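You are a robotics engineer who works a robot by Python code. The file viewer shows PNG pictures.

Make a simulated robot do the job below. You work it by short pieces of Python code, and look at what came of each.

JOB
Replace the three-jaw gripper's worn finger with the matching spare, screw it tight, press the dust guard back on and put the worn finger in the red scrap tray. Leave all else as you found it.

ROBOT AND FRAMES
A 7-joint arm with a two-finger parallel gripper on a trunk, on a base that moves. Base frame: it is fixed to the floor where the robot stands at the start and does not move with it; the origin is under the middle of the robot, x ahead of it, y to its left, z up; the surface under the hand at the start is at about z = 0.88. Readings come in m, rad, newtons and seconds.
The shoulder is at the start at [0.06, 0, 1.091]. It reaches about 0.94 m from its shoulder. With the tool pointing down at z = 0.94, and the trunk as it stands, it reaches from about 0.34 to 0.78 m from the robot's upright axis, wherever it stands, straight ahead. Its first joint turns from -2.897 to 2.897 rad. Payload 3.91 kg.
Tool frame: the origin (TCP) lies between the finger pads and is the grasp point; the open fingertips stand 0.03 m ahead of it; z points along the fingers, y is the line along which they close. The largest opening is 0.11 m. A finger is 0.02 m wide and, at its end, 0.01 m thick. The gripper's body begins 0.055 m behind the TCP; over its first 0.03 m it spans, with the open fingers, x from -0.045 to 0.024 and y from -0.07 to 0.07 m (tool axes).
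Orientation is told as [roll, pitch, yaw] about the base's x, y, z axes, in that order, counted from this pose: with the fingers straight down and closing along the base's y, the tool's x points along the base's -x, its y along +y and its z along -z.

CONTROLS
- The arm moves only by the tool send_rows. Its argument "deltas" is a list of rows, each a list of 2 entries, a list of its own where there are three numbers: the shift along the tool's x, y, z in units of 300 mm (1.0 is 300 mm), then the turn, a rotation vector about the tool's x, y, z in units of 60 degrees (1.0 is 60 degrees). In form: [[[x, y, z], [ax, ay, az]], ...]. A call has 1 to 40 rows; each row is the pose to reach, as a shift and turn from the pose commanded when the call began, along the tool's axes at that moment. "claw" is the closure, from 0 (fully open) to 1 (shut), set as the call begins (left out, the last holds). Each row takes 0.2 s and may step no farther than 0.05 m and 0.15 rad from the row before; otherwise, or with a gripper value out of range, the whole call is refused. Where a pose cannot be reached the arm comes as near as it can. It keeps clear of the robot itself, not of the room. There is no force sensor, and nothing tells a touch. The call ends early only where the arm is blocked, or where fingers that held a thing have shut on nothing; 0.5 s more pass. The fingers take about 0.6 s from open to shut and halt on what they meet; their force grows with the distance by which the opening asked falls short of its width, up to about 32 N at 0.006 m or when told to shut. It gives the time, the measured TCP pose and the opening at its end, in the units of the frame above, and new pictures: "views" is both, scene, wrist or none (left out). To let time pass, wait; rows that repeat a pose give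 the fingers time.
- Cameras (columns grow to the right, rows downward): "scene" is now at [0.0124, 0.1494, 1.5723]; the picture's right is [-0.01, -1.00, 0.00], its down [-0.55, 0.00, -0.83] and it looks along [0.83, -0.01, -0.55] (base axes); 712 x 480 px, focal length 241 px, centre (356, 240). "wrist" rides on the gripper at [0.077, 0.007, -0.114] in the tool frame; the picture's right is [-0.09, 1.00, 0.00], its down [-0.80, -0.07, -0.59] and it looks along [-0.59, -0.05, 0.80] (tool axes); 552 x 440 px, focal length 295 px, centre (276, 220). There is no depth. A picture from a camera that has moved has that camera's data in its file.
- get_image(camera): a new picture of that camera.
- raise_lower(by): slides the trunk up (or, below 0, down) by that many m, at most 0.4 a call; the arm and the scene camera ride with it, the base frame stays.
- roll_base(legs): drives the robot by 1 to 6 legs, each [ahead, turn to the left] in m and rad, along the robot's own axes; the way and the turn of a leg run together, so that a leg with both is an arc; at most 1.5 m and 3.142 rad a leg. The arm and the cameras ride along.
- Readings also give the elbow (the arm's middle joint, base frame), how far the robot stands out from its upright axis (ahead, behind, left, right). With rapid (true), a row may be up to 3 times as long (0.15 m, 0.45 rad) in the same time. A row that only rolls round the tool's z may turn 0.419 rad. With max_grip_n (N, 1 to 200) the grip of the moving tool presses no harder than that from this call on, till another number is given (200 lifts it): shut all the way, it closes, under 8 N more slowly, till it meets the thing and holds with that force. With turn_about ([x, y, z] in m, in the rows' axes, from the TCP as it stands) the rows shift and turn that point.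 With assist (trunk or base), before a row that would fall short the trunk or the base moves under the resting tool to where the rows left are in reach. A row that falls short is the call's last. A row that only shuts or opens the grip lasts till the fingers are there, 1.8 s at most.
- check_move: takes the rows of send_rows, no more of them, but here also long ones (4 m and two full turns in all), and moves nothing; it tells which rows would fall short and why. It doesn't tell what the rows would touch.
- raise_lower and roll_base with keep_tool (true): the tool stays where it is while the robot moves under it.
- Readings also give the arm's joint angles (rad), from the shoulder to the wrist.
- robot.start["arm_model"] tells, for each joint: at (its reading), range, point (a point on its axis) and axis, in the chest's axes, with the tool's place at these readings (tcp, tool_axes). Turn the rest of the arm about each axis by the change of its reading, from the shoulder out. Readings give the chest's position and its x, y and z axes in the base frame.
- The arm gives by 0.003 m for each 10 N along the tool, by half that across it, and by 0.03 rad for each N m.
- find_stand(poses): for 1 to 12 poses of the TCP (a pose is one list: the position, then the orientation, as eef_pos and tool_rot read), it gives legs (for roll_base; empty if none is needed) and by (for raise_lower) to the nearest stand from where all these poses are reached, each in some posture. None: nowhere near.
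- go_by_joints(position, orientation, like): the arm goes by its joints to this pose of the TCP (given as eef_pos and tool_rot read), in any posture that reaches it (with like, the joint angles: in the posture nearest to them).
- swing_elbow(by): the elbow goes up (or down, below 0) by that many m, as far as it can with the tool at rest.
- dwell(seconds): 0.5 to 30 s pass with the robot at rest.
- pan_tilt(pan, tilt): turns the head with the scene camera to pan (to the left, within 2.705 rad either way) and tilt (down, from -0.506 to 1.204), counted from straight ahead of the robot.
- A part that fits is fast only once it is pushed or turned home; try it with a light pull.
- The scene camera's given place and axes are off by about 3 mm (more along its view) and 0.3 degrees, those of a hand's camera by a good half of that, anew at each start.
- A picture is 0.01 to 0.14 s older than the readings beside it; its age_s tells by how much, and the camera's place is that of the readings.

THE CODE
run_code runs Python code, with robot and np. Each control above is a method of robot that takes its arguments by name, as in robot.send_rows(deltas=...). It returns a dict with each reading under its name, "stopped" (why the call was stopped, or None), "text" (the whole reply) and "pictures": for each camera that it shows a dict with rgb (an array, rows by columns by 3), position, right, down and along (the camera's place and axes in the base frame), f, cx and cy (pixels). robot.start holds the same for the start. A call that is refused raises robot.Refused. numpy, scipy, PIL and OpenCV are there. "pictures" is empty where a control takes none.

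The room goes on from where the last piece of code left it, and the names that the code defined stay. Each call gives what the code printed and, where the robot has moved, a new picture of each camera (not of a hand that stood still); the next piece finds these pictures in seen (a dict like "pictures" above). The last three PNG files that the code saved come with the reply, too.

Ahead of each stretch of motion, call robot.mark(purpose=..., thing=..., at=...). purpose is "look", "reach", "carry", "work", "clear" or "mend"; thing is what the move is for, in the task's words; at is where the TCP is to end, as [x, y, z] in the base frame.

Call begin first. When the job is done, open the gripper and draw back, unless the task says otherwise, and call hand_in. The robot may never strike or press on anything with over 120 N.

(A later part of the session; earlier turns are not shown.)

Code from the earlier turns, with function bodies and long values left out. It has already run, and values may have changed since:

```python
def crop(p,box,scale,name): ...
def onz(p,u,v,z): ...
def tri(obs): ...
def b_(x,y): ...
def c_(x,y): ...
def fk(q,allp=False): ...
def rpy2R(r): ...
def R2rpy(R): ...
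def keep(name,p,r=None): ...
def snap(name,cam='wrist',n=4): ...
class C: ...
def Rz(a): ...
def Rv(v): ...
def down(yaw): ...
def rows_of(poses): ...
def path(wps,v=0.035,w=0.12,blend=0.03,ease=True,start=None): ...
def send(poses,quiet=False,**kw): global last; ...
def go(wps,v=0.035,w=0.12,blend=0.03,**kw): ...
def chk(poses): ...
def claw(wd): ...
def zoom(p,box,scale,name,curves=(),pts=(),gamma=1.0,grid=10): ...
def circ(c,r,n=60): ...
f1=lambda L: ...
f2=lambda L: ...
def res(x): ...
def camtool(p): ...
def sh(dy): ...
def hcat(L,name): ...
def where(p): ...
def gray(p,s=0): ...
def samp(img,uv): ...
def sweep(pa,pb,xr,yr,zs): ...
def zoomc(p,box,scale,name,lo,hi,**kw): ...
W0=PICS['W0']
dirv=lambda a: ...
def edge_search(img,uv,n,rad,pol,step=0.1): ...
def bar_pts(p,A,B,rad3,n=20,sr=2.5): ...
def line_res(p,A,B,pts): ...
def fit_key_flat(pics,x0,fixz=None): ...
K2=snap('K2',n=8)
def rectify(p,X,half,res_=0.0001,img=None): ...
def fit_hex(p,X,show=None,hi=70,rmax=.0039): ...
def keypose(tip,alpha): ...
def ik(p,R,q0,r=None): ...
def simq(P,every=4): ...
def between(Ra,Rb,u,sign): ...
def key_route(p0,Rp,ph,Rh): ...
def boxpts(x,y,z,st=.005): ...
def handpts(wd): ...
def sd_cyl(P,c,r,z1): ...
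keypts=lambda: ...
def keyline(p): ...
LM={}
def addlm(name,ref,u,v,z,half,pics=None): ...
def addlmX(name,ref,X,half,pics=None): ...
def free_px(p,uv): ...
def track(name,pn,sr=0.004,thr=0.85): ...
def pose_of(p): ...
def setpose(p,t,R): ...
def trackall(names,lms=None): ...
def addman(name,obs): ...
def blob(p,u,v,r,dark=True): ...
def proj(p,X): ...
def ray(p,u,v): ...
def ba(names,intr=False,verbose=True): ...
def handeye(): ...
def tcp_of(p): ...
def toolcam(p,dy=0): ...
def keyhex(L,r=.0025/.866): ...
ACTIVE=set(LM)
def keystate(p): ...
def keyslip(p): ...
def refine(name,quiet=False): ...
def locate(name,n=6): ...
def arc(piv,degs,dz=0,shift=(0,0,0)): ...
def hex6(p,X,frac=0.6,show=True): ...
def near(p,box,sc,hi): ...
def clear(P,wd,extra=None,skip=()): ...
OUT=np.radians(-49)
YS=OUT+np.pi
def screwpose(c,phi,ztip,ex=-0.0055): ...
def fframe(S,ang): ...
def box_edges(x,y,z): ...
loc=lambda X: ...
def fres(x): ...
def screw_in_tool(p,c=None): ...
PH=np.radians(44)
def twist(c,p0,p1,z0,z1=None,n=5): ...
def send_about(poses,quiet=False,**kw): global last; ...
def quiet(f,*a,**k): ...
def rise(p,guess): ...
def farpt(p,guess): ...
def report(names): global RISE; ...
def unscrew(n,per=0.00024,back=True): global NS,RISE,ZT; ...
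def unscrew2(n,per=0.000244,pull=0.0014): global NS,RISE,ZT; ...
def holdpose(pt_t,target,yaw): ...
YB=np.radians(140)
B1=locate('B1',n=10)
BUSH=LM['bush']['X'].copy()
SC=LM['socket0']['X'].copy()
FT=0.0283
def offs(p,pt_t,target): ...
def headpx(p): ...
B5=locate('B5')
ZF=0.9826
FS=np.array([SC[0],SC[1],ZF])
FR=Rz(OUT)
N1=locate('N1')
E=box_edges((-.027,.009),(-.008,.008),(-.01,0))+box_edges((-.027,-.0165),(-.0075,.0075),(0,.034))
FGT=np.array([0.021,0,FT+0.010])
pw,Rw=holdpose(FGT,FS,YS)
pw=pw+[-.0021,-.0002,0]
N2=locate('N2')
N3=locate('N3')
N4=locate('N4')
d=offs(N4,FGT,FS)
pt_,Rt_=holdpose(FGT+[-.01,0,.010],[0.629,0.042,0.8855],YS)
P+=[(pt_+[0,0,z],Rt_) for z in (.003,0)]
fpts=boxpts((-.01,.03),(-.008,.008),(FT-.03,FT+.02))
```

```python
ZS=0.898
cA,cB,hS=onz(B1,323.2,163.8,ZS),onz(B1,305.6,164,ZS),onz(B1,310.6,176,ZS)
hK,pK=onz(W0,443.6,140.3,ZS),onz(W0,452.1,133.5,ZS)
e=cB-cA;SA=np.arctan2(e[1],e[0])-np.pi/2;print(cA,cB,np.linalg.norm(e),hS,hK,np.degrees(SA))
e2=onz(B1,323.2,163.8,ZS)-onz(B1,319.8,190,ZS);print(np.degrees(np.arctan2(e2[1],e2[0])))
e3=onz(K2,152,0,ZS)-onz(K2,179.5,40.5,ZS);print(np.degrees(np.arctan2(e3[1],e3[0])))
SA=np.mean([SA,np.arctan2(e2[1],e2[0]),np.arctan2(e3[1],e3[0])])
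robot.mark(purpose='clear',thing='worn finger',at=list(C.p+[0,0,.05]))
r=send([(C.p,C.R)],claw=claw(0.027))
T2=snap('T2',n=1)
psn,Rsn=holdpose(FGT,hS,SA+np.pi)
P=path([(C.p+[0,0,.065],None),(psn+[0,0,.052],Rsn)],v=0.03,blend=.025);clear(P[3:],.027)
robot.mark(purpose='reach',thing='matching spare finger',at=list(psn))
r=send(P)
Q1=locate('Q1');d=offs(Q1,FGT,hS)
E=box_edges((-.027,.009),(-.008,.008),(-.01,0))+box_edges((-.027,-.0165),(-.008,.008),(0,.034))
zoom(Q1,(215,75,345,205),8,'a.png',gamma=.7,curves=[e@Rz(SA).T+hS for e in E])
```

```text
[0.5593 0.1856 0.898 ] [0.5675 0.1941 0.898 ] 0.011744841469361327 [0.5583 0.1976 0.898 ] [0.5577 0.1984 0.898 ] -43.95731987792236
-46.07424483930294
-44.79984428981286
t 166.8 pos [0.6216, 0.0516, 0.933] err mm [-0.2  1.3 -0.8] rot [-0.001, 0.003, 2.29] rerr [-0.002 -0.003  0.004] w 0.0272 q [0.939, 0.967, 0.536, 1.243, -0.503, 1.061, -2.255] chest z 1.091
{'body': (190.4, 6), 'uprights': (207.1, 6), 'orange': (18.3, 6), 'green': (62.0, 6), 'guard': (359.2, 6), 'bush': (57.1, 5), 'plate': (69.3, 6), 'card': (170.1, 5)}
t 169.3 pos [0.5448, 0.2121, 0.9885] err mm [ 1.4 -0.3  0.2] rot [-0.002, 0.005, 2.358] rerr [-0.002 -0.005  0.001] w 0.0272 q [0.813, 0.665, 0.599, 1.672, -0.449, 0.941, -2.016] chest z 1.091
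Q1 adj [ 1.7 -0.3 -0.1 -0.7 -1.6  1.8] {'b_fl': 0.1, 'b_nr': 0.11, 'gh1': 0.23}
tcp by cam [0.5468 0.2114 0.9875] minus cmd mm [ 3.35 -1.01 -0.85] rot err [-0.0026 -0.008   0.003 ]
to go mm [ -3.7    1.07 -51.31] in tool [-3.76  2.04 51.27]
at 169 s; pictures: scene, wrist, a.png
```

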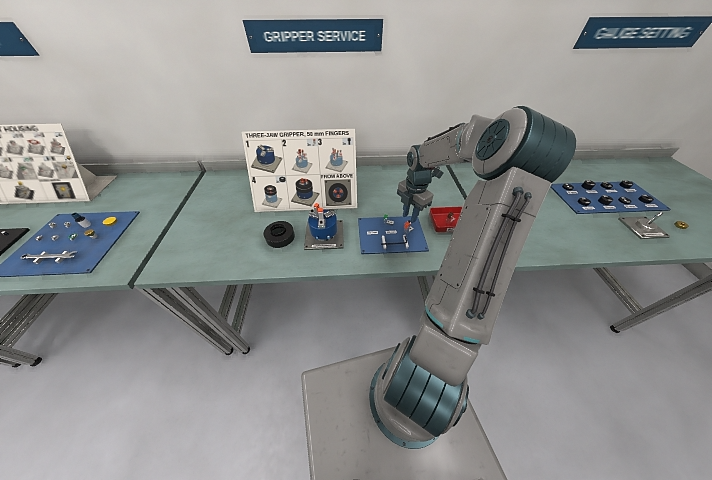

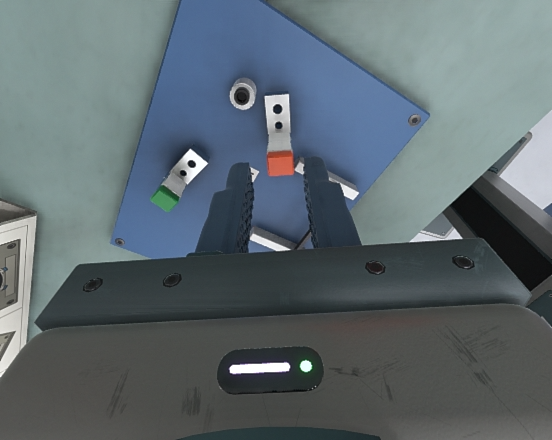

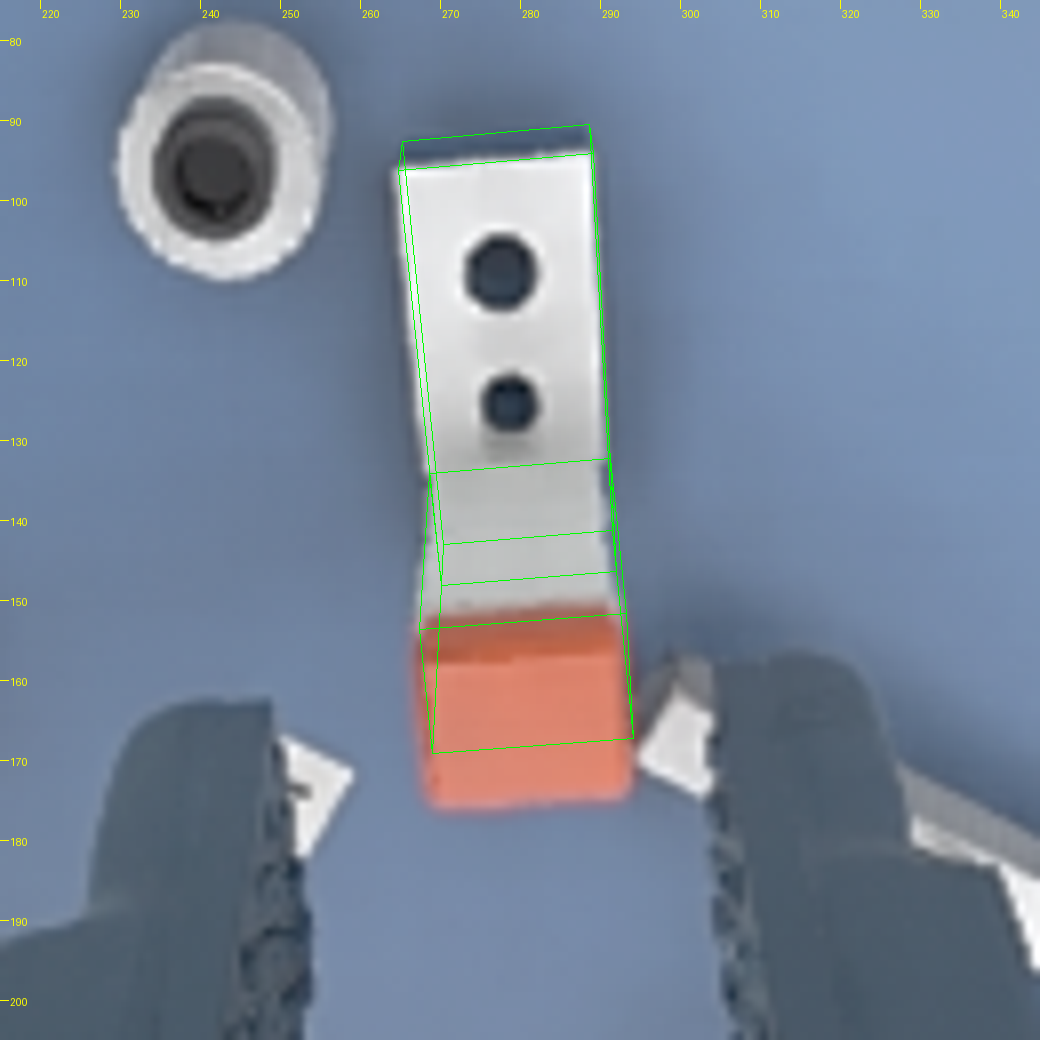

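```python
tg=psn+[-.0033,.001,.0006]
r=go([(tg+[0,0,.034],Rsn),(tg,Rsn)],v=0.012,blend=.005)
Q2=locate('Q2');hS2=onz(Q2,*blob(Q2,*proj(Q2,hS),8),ZS);print(hS2);d=offs(Q2,FGT,hS2)
r=send([(C.p+d*[1,1,.7],C.R)]*3,claw=1.0)
Q3=locate('Q3')
def holes_in_tool(p,z):
    t,R=tcp_of(p);o=[]
    for u,v,r_ in [(273.6,131,8),(275.6,151,6.5)]:
        uv=blob(p,u,v,r_);o.append(R.T@(onz(p,*uv,z)-t));print(uv,o[-1]*1e3)
    return o
holes_in_tool(N3,ZF);hq=holes_in_tool(Q3,ZS)
hcat([zoom(p,(240,100,320,220),8,None,gamma=.7) for p in (N3,Q3)],'a.png')
```

```text
t 171.0 pos [0.5392, 0.2133, 0.9359] err mm [-0.9 -0.1 -1. ] rot [-0.002, 0.004, 2.358] rerr [-0.001 -0.004  0.001] w 0.0272 q [0.785, 0.731, 0.553, 1.719, -0.497, 0.831, -1.974] chest z 1.091
Q2 adj [ 0.6  0.5  0.8  1.3 -1.1  2.5] {'b_nr': 0.07, 'gh1': 0.08}
tcp by cam [0.5421 0.212  0.9364] minus cmd mm [ 1.92 -1.47 -0.53] rot err [ 0.0015 -0.0056  0.0019]
[0.5585 0.1977 0.898 ]
to go mm [ 1.3   0.51 -0.13] in tool [ 0.57 -1.27  0.13]
t 171.6 pos [0.541, 0.2136, 0.9369] err mm [-0.4 -0.3  0.1] rot [-0.002, 0.004, 2.358] rerr [-0.001 -0.004  0.001] w 0.0154 q [0.782, 0.735, 0.552, 1.714, -0.497, 0.834, -1.974] chest z 1.091
Q3 adj [ 0.4  0.2  0.5  1.2 -1.2  2.9] {'b_nr': 0.08, 'gh1': 0.08}
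tcp by cam [0.5435 0.2132 0.9362] minus cmd mm [ 2.1  -0.79 -0.57] rot err [-0.0002 -0.0041  0.0028]
[273.6614 131.5258] [20.8293 -0.2912 37.8619]
[275.9535 151.9065] [ 9.372  -0.096  37.8352]
[273.9968 130.2858] [21.318  -0.0708 38.3036]
[276.045  150.5796] [ 9.9518  0.006  38.2685]
at 172 s; pictures: scene, wrist, a.png
```

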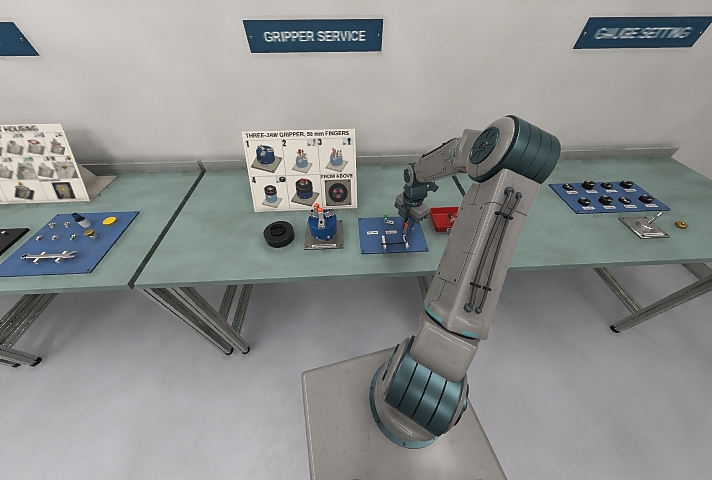

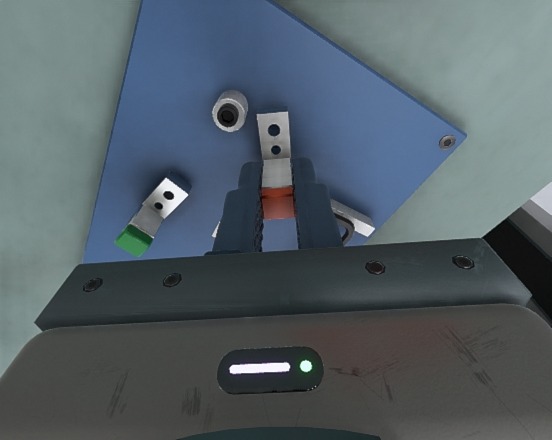

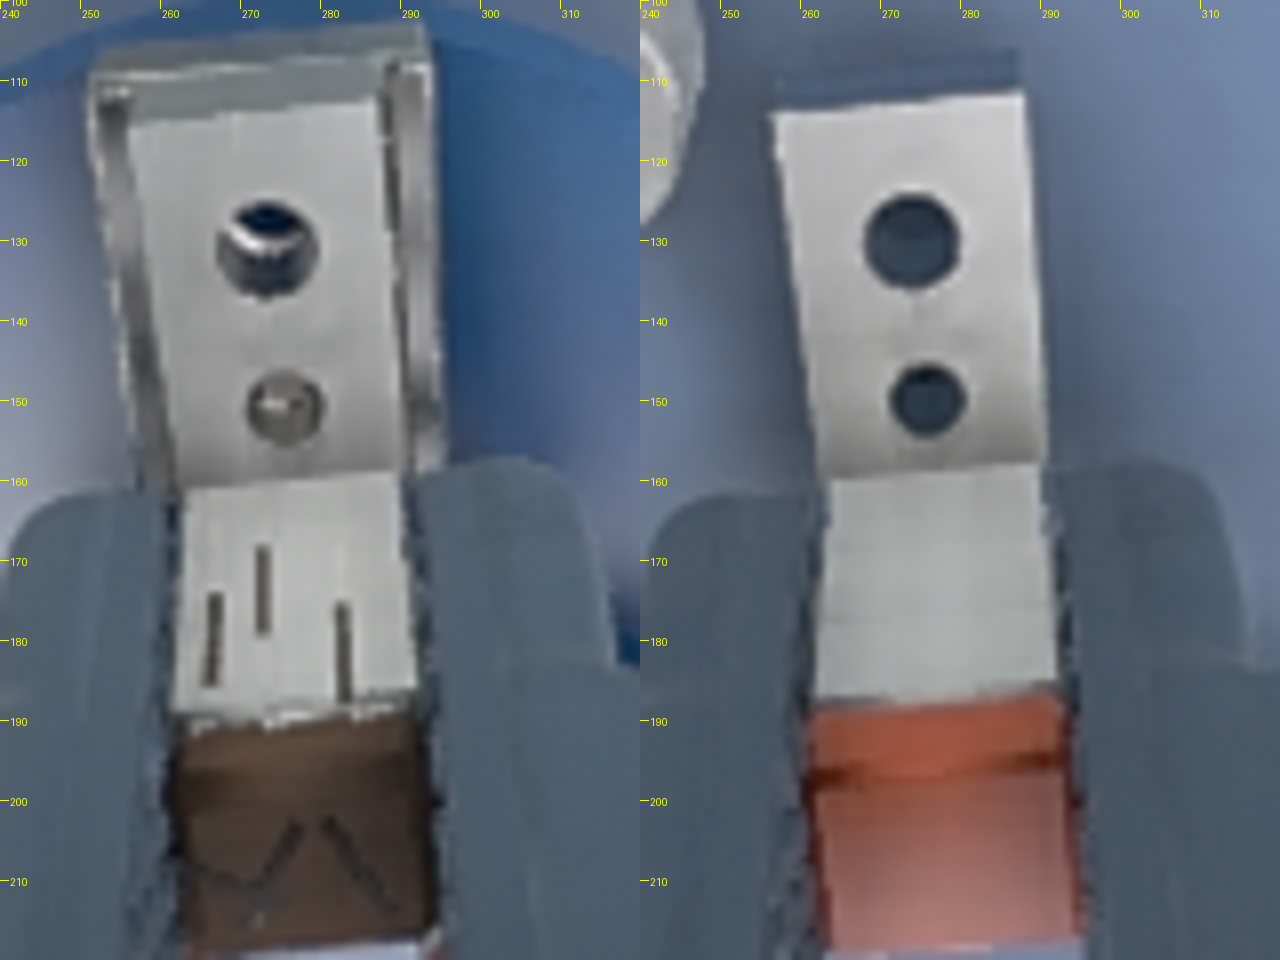

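```python
FG2=np.array([0.0212,0,0.0383])
pw,Rw=holdpose(FG2,FS,YS-0.003);pw=pw+[-.0022,.0003,.0005]
P=path([(C.p+[0,0,.06],None),(pw+[0.035,-.07,.03],Rw),(pw+[0.003,-.004,.022],Rw),(pw+[0,0,.012],Rw)],v=0.03,blend=.025)
P=P[:-3]+path([(pw+[0.003,-.004,.022],Rw),(pw+[0,0,.012],Rw)],v=.014,blend=.01,start=P[-4])
clear(P[2:],.016,fpts);print([((p-pw)*1e3).round() for p,R in P[-7:]])
robot.mark(purpose='carry',thing='matching spare finger',at=list(pw))
r=send(P)
Q4=locate('Q4');d=offs(Q4,FG2,FS);offs(Q4,FG2+[-.0111,0,.01],LM['pin']['X']-[0,0,.01]);print('N3 ref');offs(N3,np.array([.021,-.00015,.0379]),FS)
print(blob(Q4,273.6,131,8))
zoom(Q4,(230,85,330,225),7,'a.png',gamma=.7,curves=[circ(FS-[0,0,.01],.003)])
```

```text
{'body': (0.1, 15), 'uprights': (-17.9, 15), 'orange': (9.7, 0), 'green': (42.6, 2), 'guard': (127.1, 15), 'bush': (48.1, 0), 'plate': (60.7, 0), 'card': (161.0, 7)}
[array([ 26., -52.,  27.]), array([ 21., -42.,  26.]), array([ 16., -31.,  25.]), array([ 11., -20.,  24.]), array([  6., -10.,  23.]), array([ 2., -2., 17.]), array([ 0.,  0., 12.])]
t 175.7 pos [0.5046, 0.5009, 1.0332] err mm [-0.5 -0.1 -0.2] rot [0.001, -0.002, 2.28] rerr [ 0.001  0.002 -0.003] w 0.0154 q [0.264, 0.698, 0.62, 1.466, -0.428, 1.115, -1.459] chest z 1.0908
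Q4 adj [0.3 0.9 0.2 1.3 1.1 0.3] {'g_nr': 0.03, 'g_fr': 0.3, 'g_fl': 0.27, 'pin': 7.73, 'cardBL': 0.11}
tcp by cam [0.5071 0.5003 1.0329] minus cmd mm [ 1.94 -0.68 -0.48] rot err [ 0.0004  0.0032 -0.002 ]
to go mm [  0.41   0.39 -11.97] in tool [ 0.   -0.59 11.96]
to go mm [  0.67   0.57 -12.08] in tool [ 0.04 -0.91 12.08]
N3 ref
to go mm [0.06 0.02 0.04] in tool [ 0.02 -0.06 -0.04]
[274.2398 130.1472]
at 176 s; pictures: scene, wrist, a.png
```

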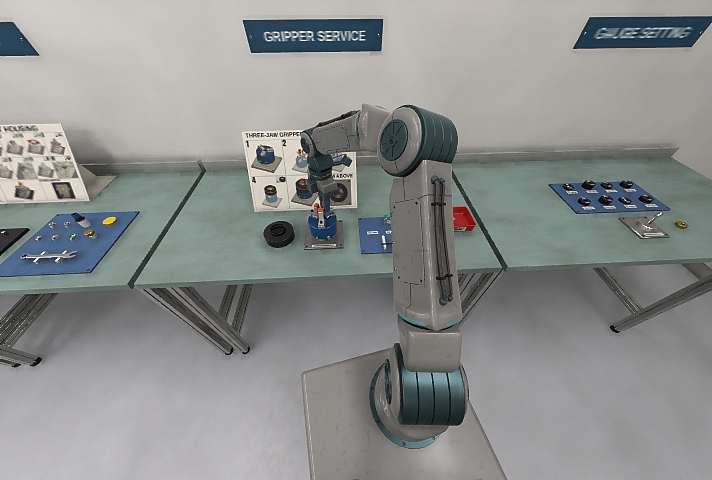

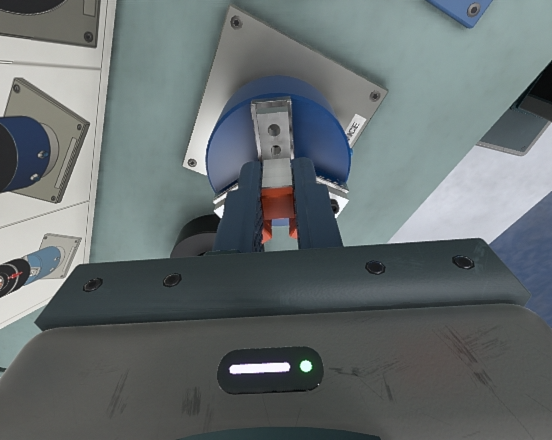

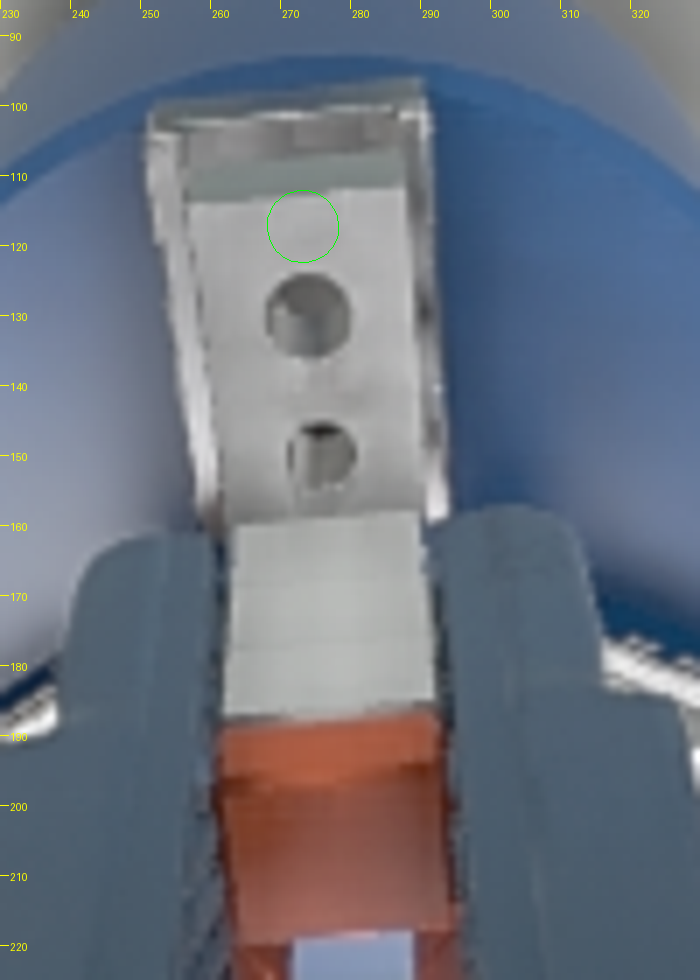

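```python
ACTIVE-= {'pin','crack'}
refine('Q4');d=offs(Q4,FG2+[-.0111,0,.01],FS-FR@[.0111,0,0]-[0,0,.01])
dd=np.array([d[0],d[1],0])
r=send([(C.p+dd+[0,0,-z],Rz(.002)@C.R) for z in (.001,.0025,.004,.0052,.0064,.0076)])
Q5=locate('Q5');d=offs(Q5,FG2+[-.0111,0,.01],FS-FR@[.0111,0,0]-[0,0,.01]);print(blob(Q5,273.6,131,8))
zoom(Q5,(230,85,330,225),7,'a.png',gamma=.7)
```

```text
Q4 adj [-0.1  0.7  0.3  1.7 -0.2  0.1] {'g_nr': 0.07, 'g_fr': 0.18, 'g_fl': 0.32, 'cardBL': 0.11}
to go mm [  0.6    0.42 -11.99] in tool [ 0.09 -0.74 11.99]
t 177.1 pos [0.5056, 0.5017, 1.0258] err mm [-0.1  0.3  0. ] rot [0.001, -0.002, 2.28] rerr [ 0.001  0.002 -0.005] w 0.0154 q [0.26, 0.707, 0.614, 1.475, -0.433, 1.1, -1.454] chest z 1.0908
Q5 adj [ 1.2 -0.4 -0.8  1.2 -1.2  0.1] {'g_nr': 0.09, 'g_fr': 0.21, 'g_fl': 0.29, 'cardBL': 0.09}
tcp by cam [0.5073 0.5004 1.0256] minus cmd mm [ 1.53 -1.03 -0.15] rot err [ 0.0021  0.0005 -0.0045]
to go mm [ 0.09  0.2  -4.73] in tool [-0.08 -0.19  4.73]
[274.2719 130.489 ]
at 177 s; pictures: scene, wrist, a.png
```

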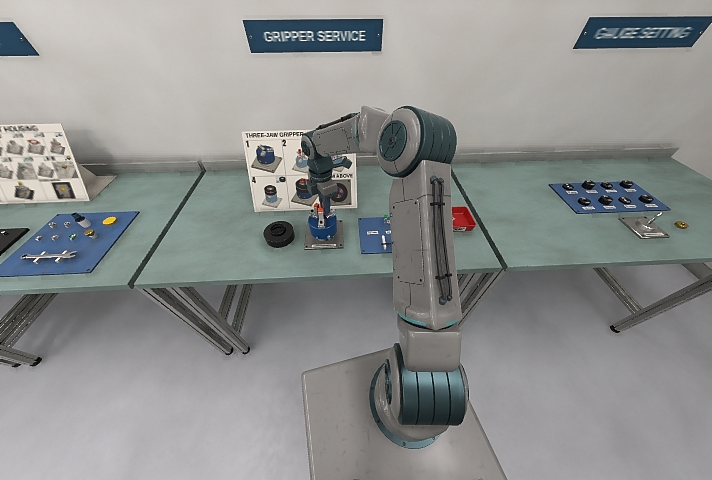

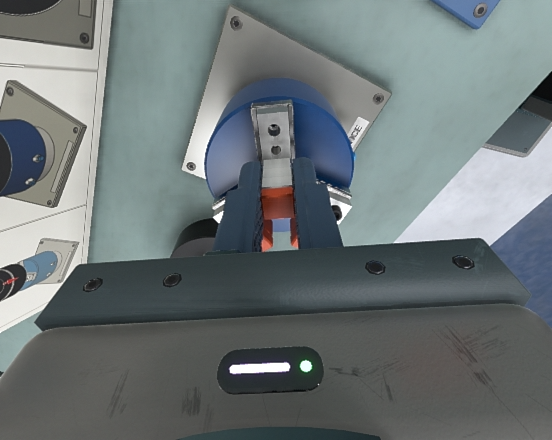

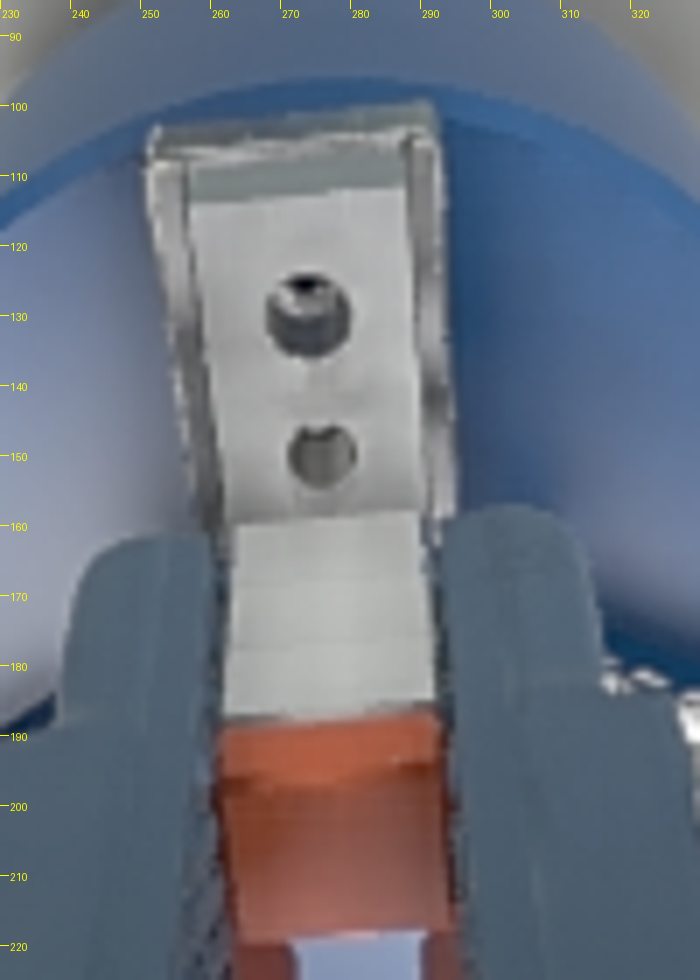

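```python
dd=np.array([d[0],d[1],0])
r=send([(C.p+dd+[0,0,-z],Rz(.004)@C.R) for z in (.001,.0022,.0035,.0048,.006,.007)])
Q6=locate('Q6');d=offs(Q6,FG2,FS);print(blob(Q6,273.6,131,8))
hcat([zoom(p,(240,100,320,220),8,None,gamma=.8) for p in (N3,Q6)],'a.png')
```

```text
t 178.4 pos [0.5053, 0.5029, 1.0218] err mm [-0.5  1.3  3. ] rot [0.0, 0.002, 2.29] rerr [-0.002 -0.001  0.001] w 0.0154 q [0.257, 0.714, 0.611, 1.477, -0.442, 1.091, -1.457] chest z 1.0909
Q6 adj [-0.3  0.2 -0.3  1.1  0.2 -1. ] {'g_nr': 0.07, 'g_fr': 0.23, 'g_fl': 0.37, 'cardBL': 0.11}
tcp by cam [0.5073 0.5008 1.021 ] minus cmd mm [ 1.47 -0.81  2.19] rot err [-0.0007 -0.0046 -0.0001]
to go mm [-0.22 -0.16 -0.17] in tool [-0.03  0.27  0.17]
[274.3655 130.4204]
at 178 s; pictures: scene, wrist, a.png
```

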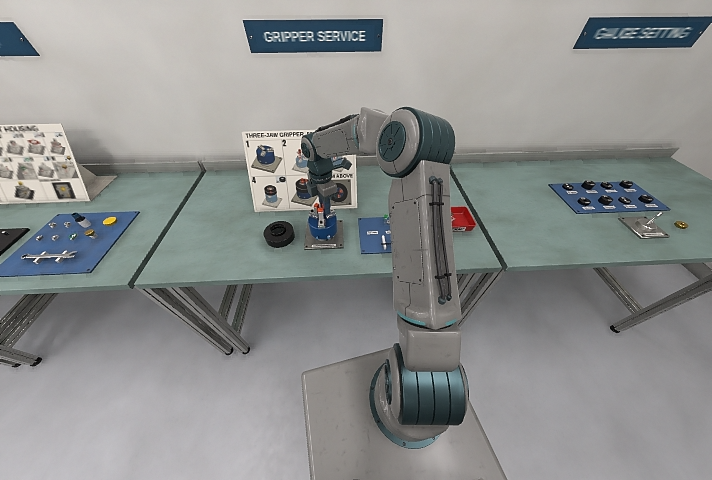

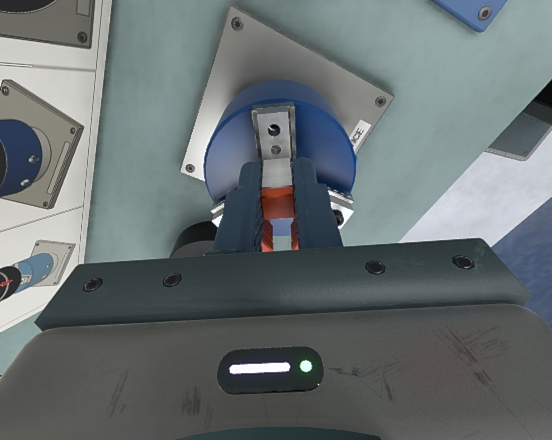

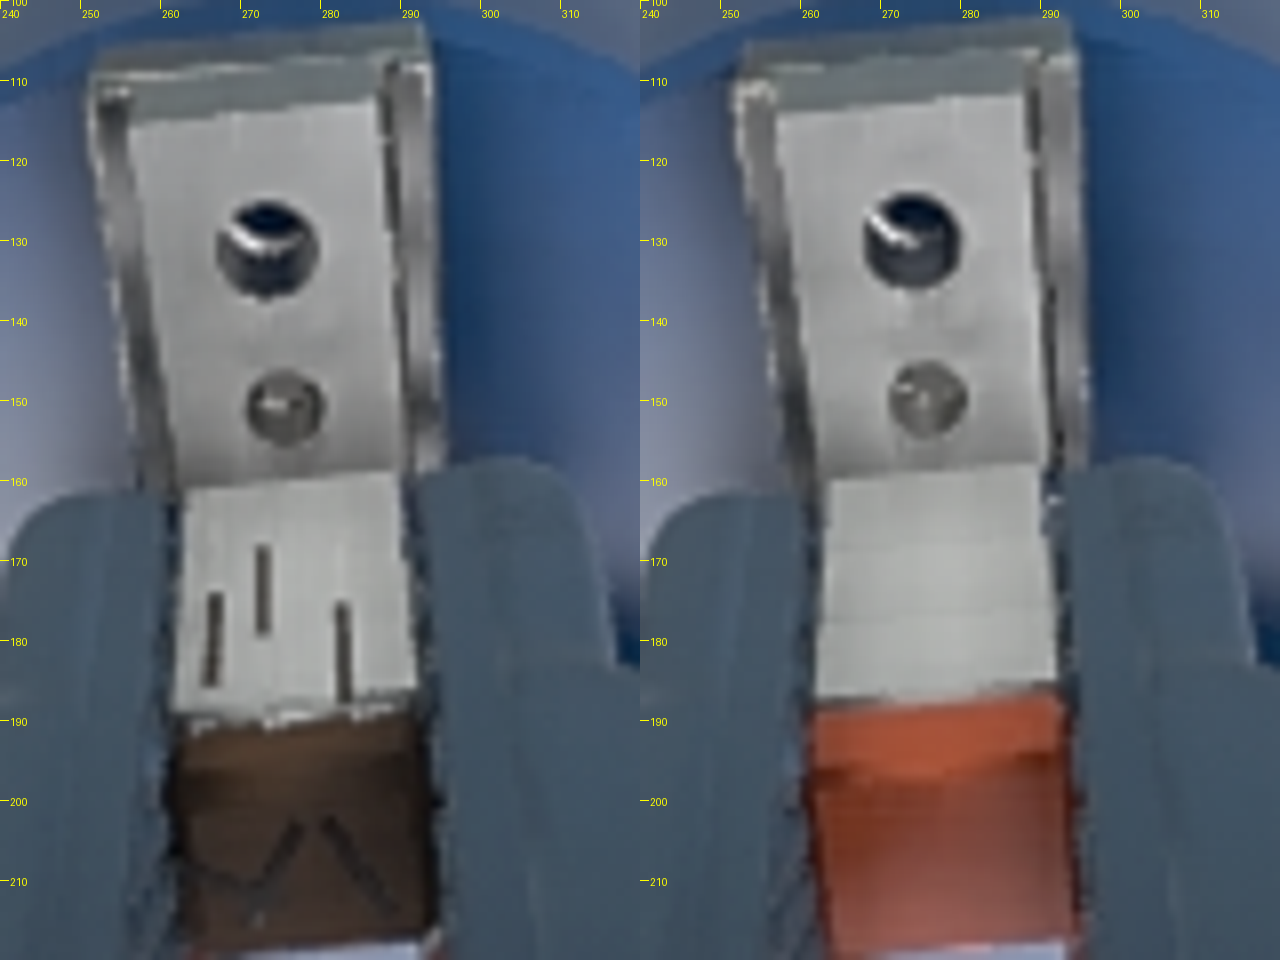

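```python
robot.mark(purpose='clear',thing='matching spare finger',at=list(C.p+[0,0,.04]))
r=send([(C.p+[0,0,.0008],C.R),(C.p+[0,0,.0014],C.R),(C.p+[0,0,.0018],C.R)],claw=claw(0.026))
Q7=locate('Q7');print('hole',loc(onz(Q7,*blob(Q7,*proj(Q7,FS),8),ZF)))
SH=np.array([-.0055,0,.0237])
pb,Rb=holdpose(SH,BUSH+[0,0,.006],YB);pb=pb-[.0024,-.0006,-.0006]
P=path([(C.p+[0,0,.002]+dirv(OUT)*.012+[0,0,.012],None),(C.p+dirv(OUT)*.045+[0,0,.025],None),(pb+[0,.02,.05],Rb),(pb+[0,0,.01],Rb)],v=0.03,blend=.02)
clear(P[2:],.026,skip=('orange',))
robot.mark(purpose='reach',thing='screw',at=list(pb))
r=send(P)
B6=locate('B6');Xs,an=hex6(B6,BUSH+[0,0,.006]);d=offs(B6,SH,Xs)
Xq,_=hex6(Q1,BUSH+[0,0,.006]);Xq3,_=hex6(Q3,BUSH+[0,0,.006]);print(tri([(B6,*proj(B6,Xs)),(Q1,*proj(Q1,Xq)),(Q3,*proj(Q3,Xq3))]))
hcat([zoom(Q7,(240,100,320,220),7,None,gamma=.8),zoom(B6,(230,125,330,225),7,None,gamma=.7,curves=[circ(BUSH,.008)])],'a.png')
```

```text
t 179.4 pos [0.506, 0.5022, 1.0191] err mm [ 0.2  0.6 -1.5] rot [0.0, 0.002, 2.29] rerr [-0.002 -0.001  0.001] w 0.0261 q [0.257, 0.714, 0.611, 1.48, -0.442, 1.087, -1.456] chest z 1.0908
Q7 adj [-0.2 -0.5 -1.3  0.8 -0.3 -0.4] {'g_nr': 0.09, 'g_fr': 0.23, 'g_fl': 0.37, 'cardBL': 0.1}
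tcp by cam [0.5076 0.5008 1.0198] minus cmd mm [ 1.82 -0.83 -0.8 ] rot err [-0.0021 -0.0031  0.0003]
hole [-0.   0.5  0. ]
{'body': (32.2, 0), 'uprights': (44.4, 0), 'green': (35.5, 7), 'guard': (187.9, 0), 'bush': (13.9, 10), 'plate': (26.5, 10), 'card': (134.2, 7)}
t 182.4 pos [0.5835, 0.2022, 0.9451] err mm [-0.   0.1 -0.4] rot [0.001, -0.004, 2.443] rerr [ 0.002  0.004 -0.   ] w 0.0261 q [0.789, 0.827, 0.585, 1.524, -0.518, 0.955, -2.101] chest z 1.092
B6 adj [-0.6  1.2 -0.5  1.5 -0.5 -0.2] {'b_nr': 0.08, 'b_fr': 0.05, 'l38a': 0.08}
tcp by cam [0.5866 0.2013 0.9444] minus cmd mm [ 3.09 -0.83 -1.1 ] rot err [0.0029 0.0016 0.0009]
centre [0.5822 0.204  0.9112] r 0.00307 corner deg 5.901416024542948 amp mm 0.040257569054620725
to go mm [-0.17 -0.89 -9.52] in tool [0.47 0.8  9.52]
centre [0.5825 0.2039 0.9112] r 0.00307 corner deg 22.6166807395117 amp mm 0.029420276486389
centre [0.582  0.2042 0.9112] r 0.00317 corner deg 45.700328221086124 amp mm 0.15740046280589123
(array([0.5823, 0.2039, 0.9115]), [array([-0.01,  0.09]), array([0.17, 0.37]), array([-0.23, -0.59])])
at 182 s; pictures: scene, wrist, a.png
```

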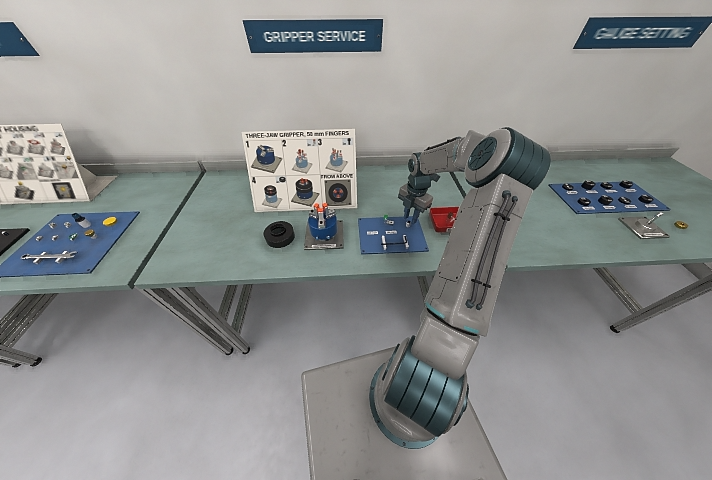

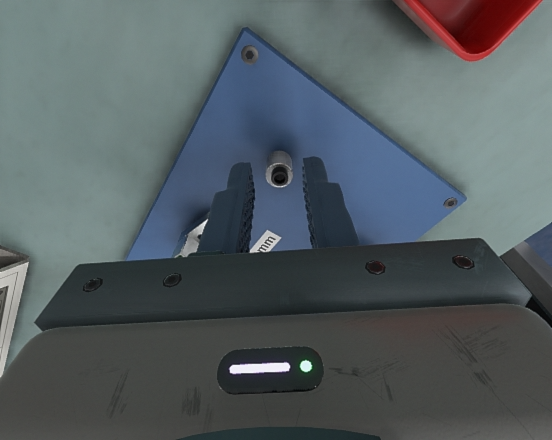

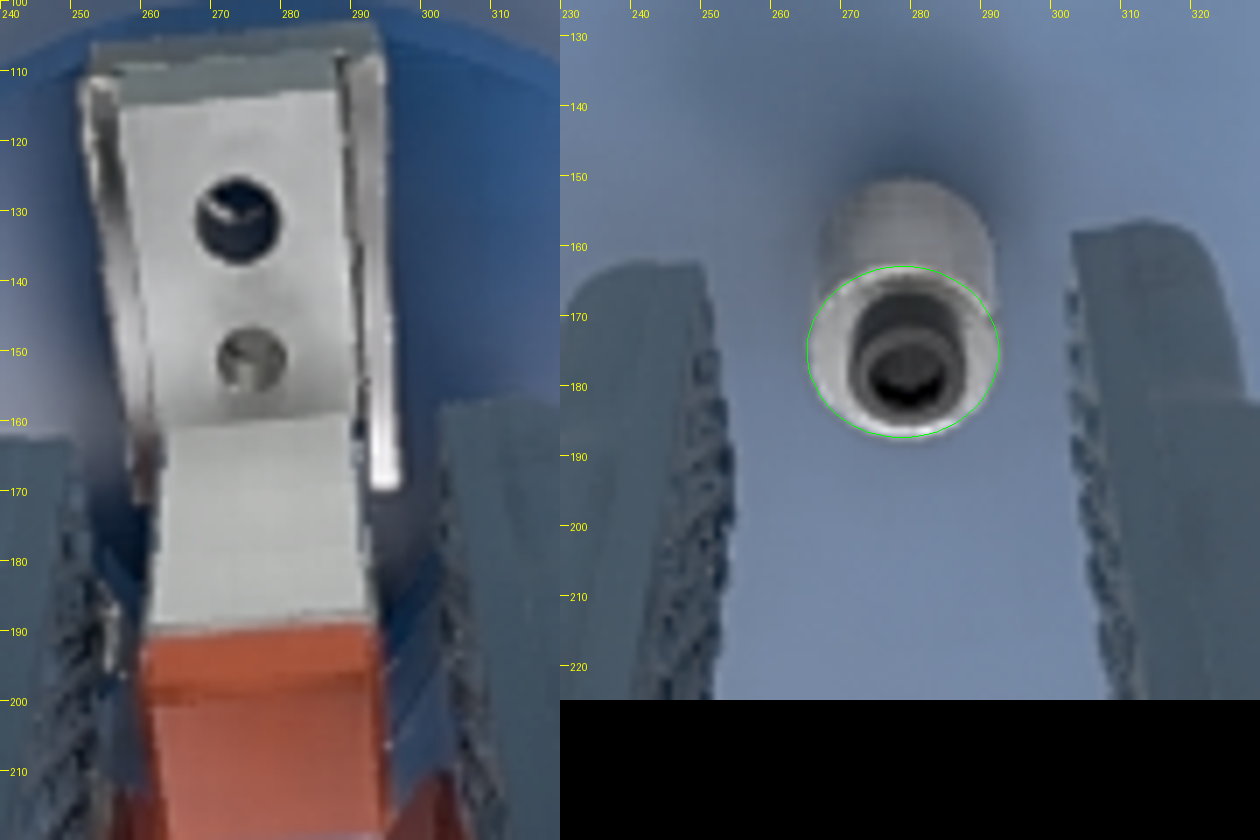

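```python
d=offs(B6,SH+[-.0003,0,0],[.5822,.2042,.9113])
r=go([(C.p+d,None)],v=0.005,claw=claw(0.017))
B7=locate('B7');d=offs(B7,SH+[-.0003,0,0],[.5822,.2042,.9113])
r=send([(C.p+d*.7,C.R)]*2,claw=1.0)
B8=locate('B8');t,R=tcp_of(B8);hz=(t[2]-.9113);print('head top tool z',hz);headpx(B8)
robot.mark(purpose='carry',thing='screw',at=list(screwpose(SC,PH,.989)[0]))
r=go([(C.p+[0,0,.026],None)],v=0.007)
B9=locate('B9',n=12);headpx(B9)
hcat([zoomc(p,(262,155,296,200),19,None,0,140,grid=2) for p in (B1,B9)],'a.png')
```

```text
to go mm [ 0.05 -0.87 -9.39] in tool [0.63 0.64 9.39]
t 183.5 pos [0.5831, 0.2018, 0.9353] err mm [-0.5  0.6 -0.8] rot [0.001, -0.004, 2.443] rerr [ 0.002  0.004 -0.   ] w 0.0176 q [0.784, 0.84, 0.578, 1.527, -0.527, 0.937, -2.096] chest z 1.092
B7 adj [ 0.5  1.4 -0.4  0.5 -0.4  0.1] {'b_nr': 0.01, 'b_fr': 0.01}
tcp by cam [0.5864 0.2011 0.9351] minus cmd mm [ 2.84 -0.15 -1.01] rot err [0.0015 0.0015 0.0009]
to go mm [ 0.24 -0.64 -0.08] in tool [0.6  0.34 0.08]
t 184.2 pos [0.583, 0.2017, 0.9357] err mm [-0.8  0.9 -0.3] rot [0.001, -0.004, 2.443] rerr [ 0.002  0.004 -0.   ] w 0.0155 q [0.785, 0.84, 0.578, 1.527, -0.525, 0.939, -2.098] chest z 1.092
B8 adj [ 0.5  1.3 -0.4  0.5 -0.5  0.2] {'b_nr': 0.01, 'b_fr': 0.01}
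tcp by cam [0.5862 0.2011 0.9353] minus cmd mm [ 2.48  0.27 -0.69] rot err [0.0016 0.0017 0.0009]
head top tool z 0.024035221165643827
head in tool [-5.02  0.3  24.5 ]
t 185.8 pos [0.5851, 0.2005, 0.9618] err mm [ 1.3 -0.3 -0.2] rot [0.001, -0.004, 2.443] rerr [ 0.002  0.004 -0.   ] w 0.0076 q [0.796, 0.803, 0.595, 1.515, -0.504, 0.984, -2.115] chest z 1.0922
B9 adj [ 0.4 -0.6  0.4 -0.6  0.2  0.4] {'b_nr': 0.04, 'b_fr': 0.03, 'gh1': 0.04}
tcp by cam [0.5861 0.1991 0.9618] minus cmd mm [ 2.36 -1.72 -0.27] rot err [0.0027 0.0017 0.0006]
head in tool [-6.82  0.01 24.5 ]
at 186 s; pictures: scene, wrist, a.png
```

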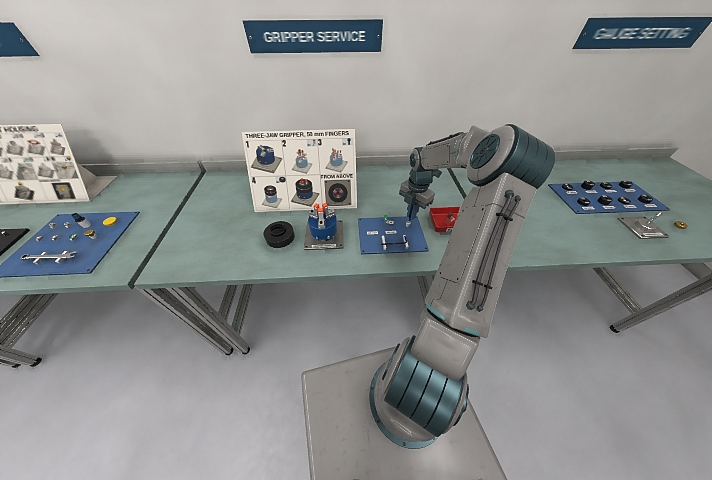

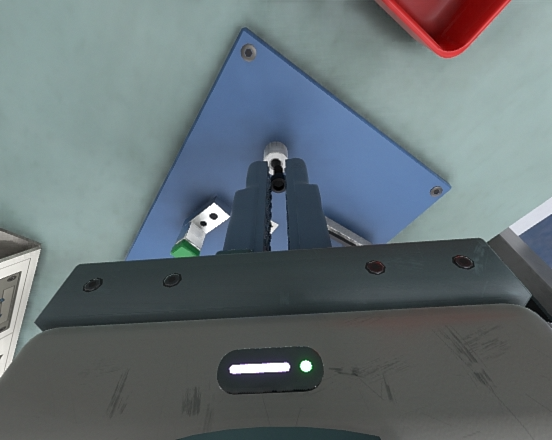

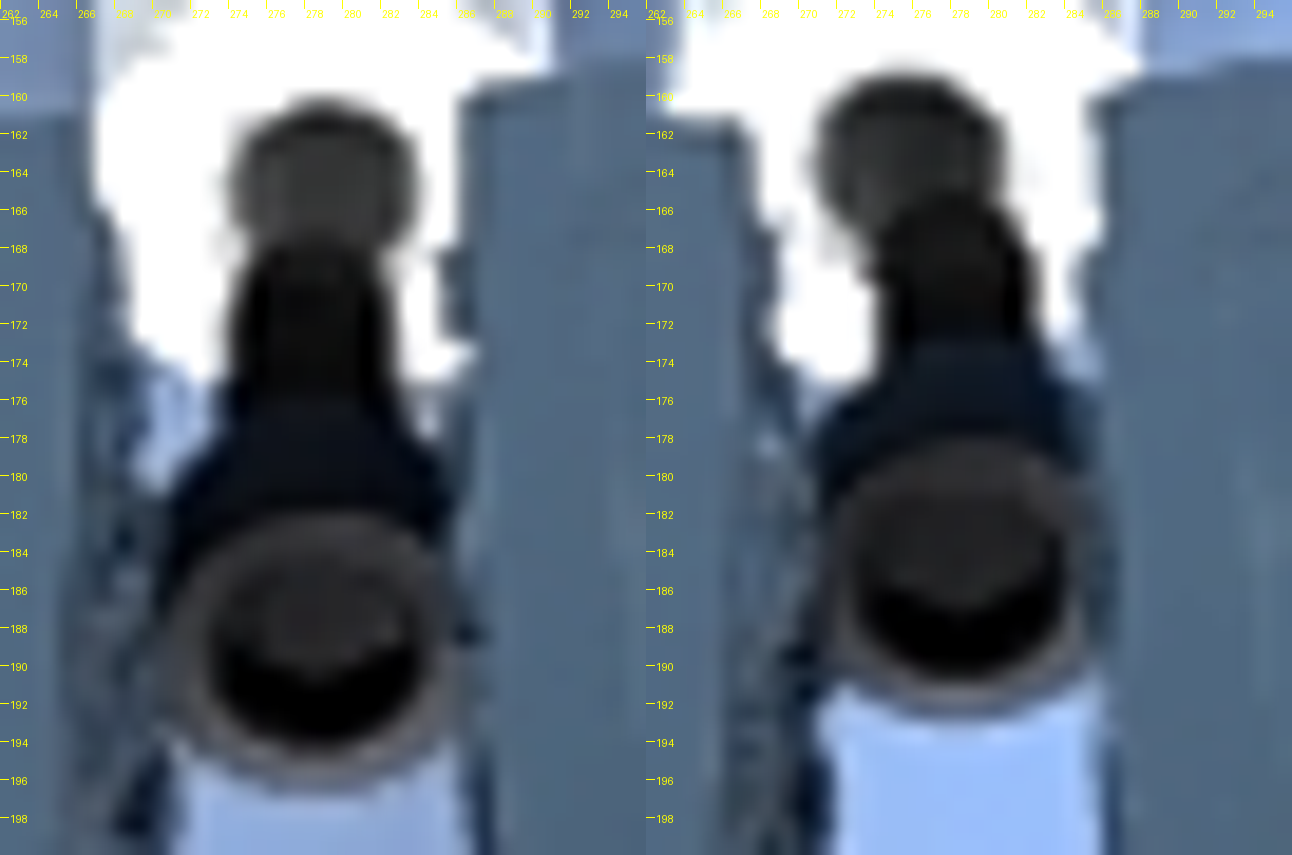

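```python
STIP=np.array([-.0053,-.0001,.0465])
HOLE=FS+FR@[0,.0003,0]
ph_,Rh_=holdpose(STIP,HOLE,YS+np.radians(30));ph_=ph_-[.0024,-.0003,0]
P=path([(C.p+[0,.02,.05],None),(ph_+[0.03,-.06,.03],Rh_),(ph_+[0.005,-.007,.014],Rh_)],v=0.035,blend=.025)
P+=[(ph_+[0.001,-.0015,.009],Rh_),(ph_+[0,0,.007],Rh_)]
clear(P,.008,np.array([STIP]),skip=('orange',))
r=send(P)
I1=locate('I1',n=10);d=offs(I1,STIP,HOLE)
t,R=tcp_of(I1)
zoom(I1,(245,135,315,205),14,'a.png',gamma=.7,curves=[circ(HOLE,.0033),circ(t+R@STIP,.003)],grid=5)
```

```text
{'body': (4.6, 12), 'uprights': (3.0, 12), 'green': (51.3, 3), 'guard': (152.7, 12), 'bush': (28.6, 0), 'plate': (41.6, 0), 'card': (145.1, 0)}
t 188.9 pos [0.5227, 0.4844, 1.0353] err mm [-1.3  1.1 -0.8] rot [0.0, -0.003, 2.809] rerr [ 0.001  0.003 -0.001] w 0.0076 q [0.36, 0.754, 0.738, 1.426, -0.524, 1.164, -1.972] chest z 1.0921
I1 adj [ 0.2  0.4  0.3  1.8 -0.  -1.5] {'g_nr': 0.11, 'g_fr': 0.29, 'g_fl': 0.08, 'l50b': 0.06}
tcp by cam [0.5265 0.4842 1.0358] minus cmd mm [ 2.53  0.89 -0.26] rot err [ 0.0019  0.0005 -0.0005]
to go mm [-0.11 -1.28 -6.75] in tool [0.32 1.26 6.75]
at 189 s; pictures: scene, wrist, a.png
```

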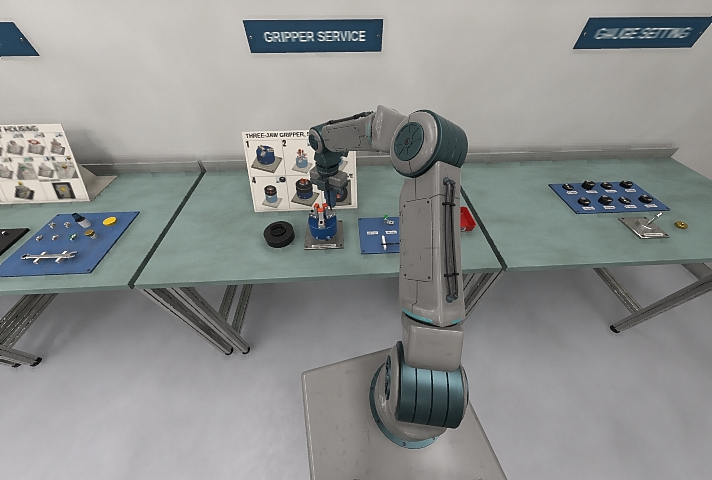

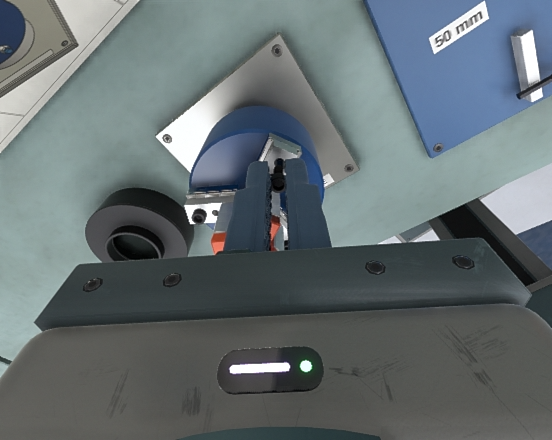

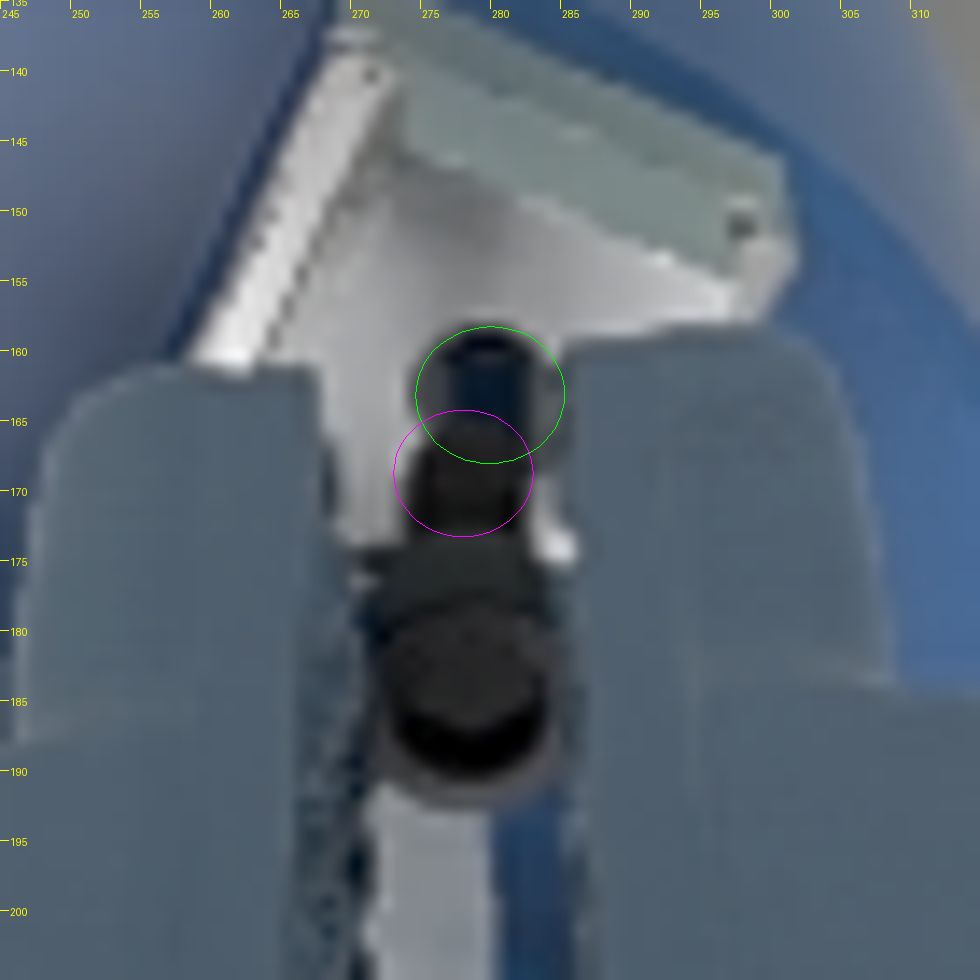

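```python
HOLE=onz(I1,279.7,163.1,ZF);STIP=np.array([-.0054,0,.0465]);d=offs(I1,STIP,HOLE)
r=go([(C.p+[d[0],d[1],d[2]/2],None),(C.p+d+[0,0,.0012],None)],v=0.003)
I2=locate('I2',n=10);d=offs(I2,STIP,HOLE)
t,R=tcp_of(I2)
hcat([zoom(I2,(255,145,305,200),13,None,gamma=.7,curves=c,grid=5) for c in ([],[circ(HOLE,.0033),circ(t+R@STIP,.003)])],'a.png')
```

```text
to go mm [ 0.2  -1.09 -6.75] in tool [0.55 0.97 6.75]
t 189.8 pos [0.524, 0.4831, 1.03] err mm [-0.2  0.9 -0.6] rot [0.0, -0.003, 2.809] rerr [ 0.001  0.003 -0.001] w 0.0076 q [0.363, 0.757, 0.735, 1.438, -0.527, 1.15, -1.97] chest z 1.0921
I2 adj [ 1.   0.1  0.3  1.4 -0.4 -1.4] {'g_nr': 0.17, 'g_fr': 0.32, 'g_fl': 0.06, 'l50b': 0.07}
tcp by cam [0.5264 0.482  1.0303] minus cmd mm [ 2.17 -0.24 -0.28] rot err [ 0.0027  0.0021 -0.0008]
to go mm [ 0.44  1.1  -1.18] in tool [ 0.06 -1.18  1.18]
at 190 s; pictures: scene, wrist, a.png
```

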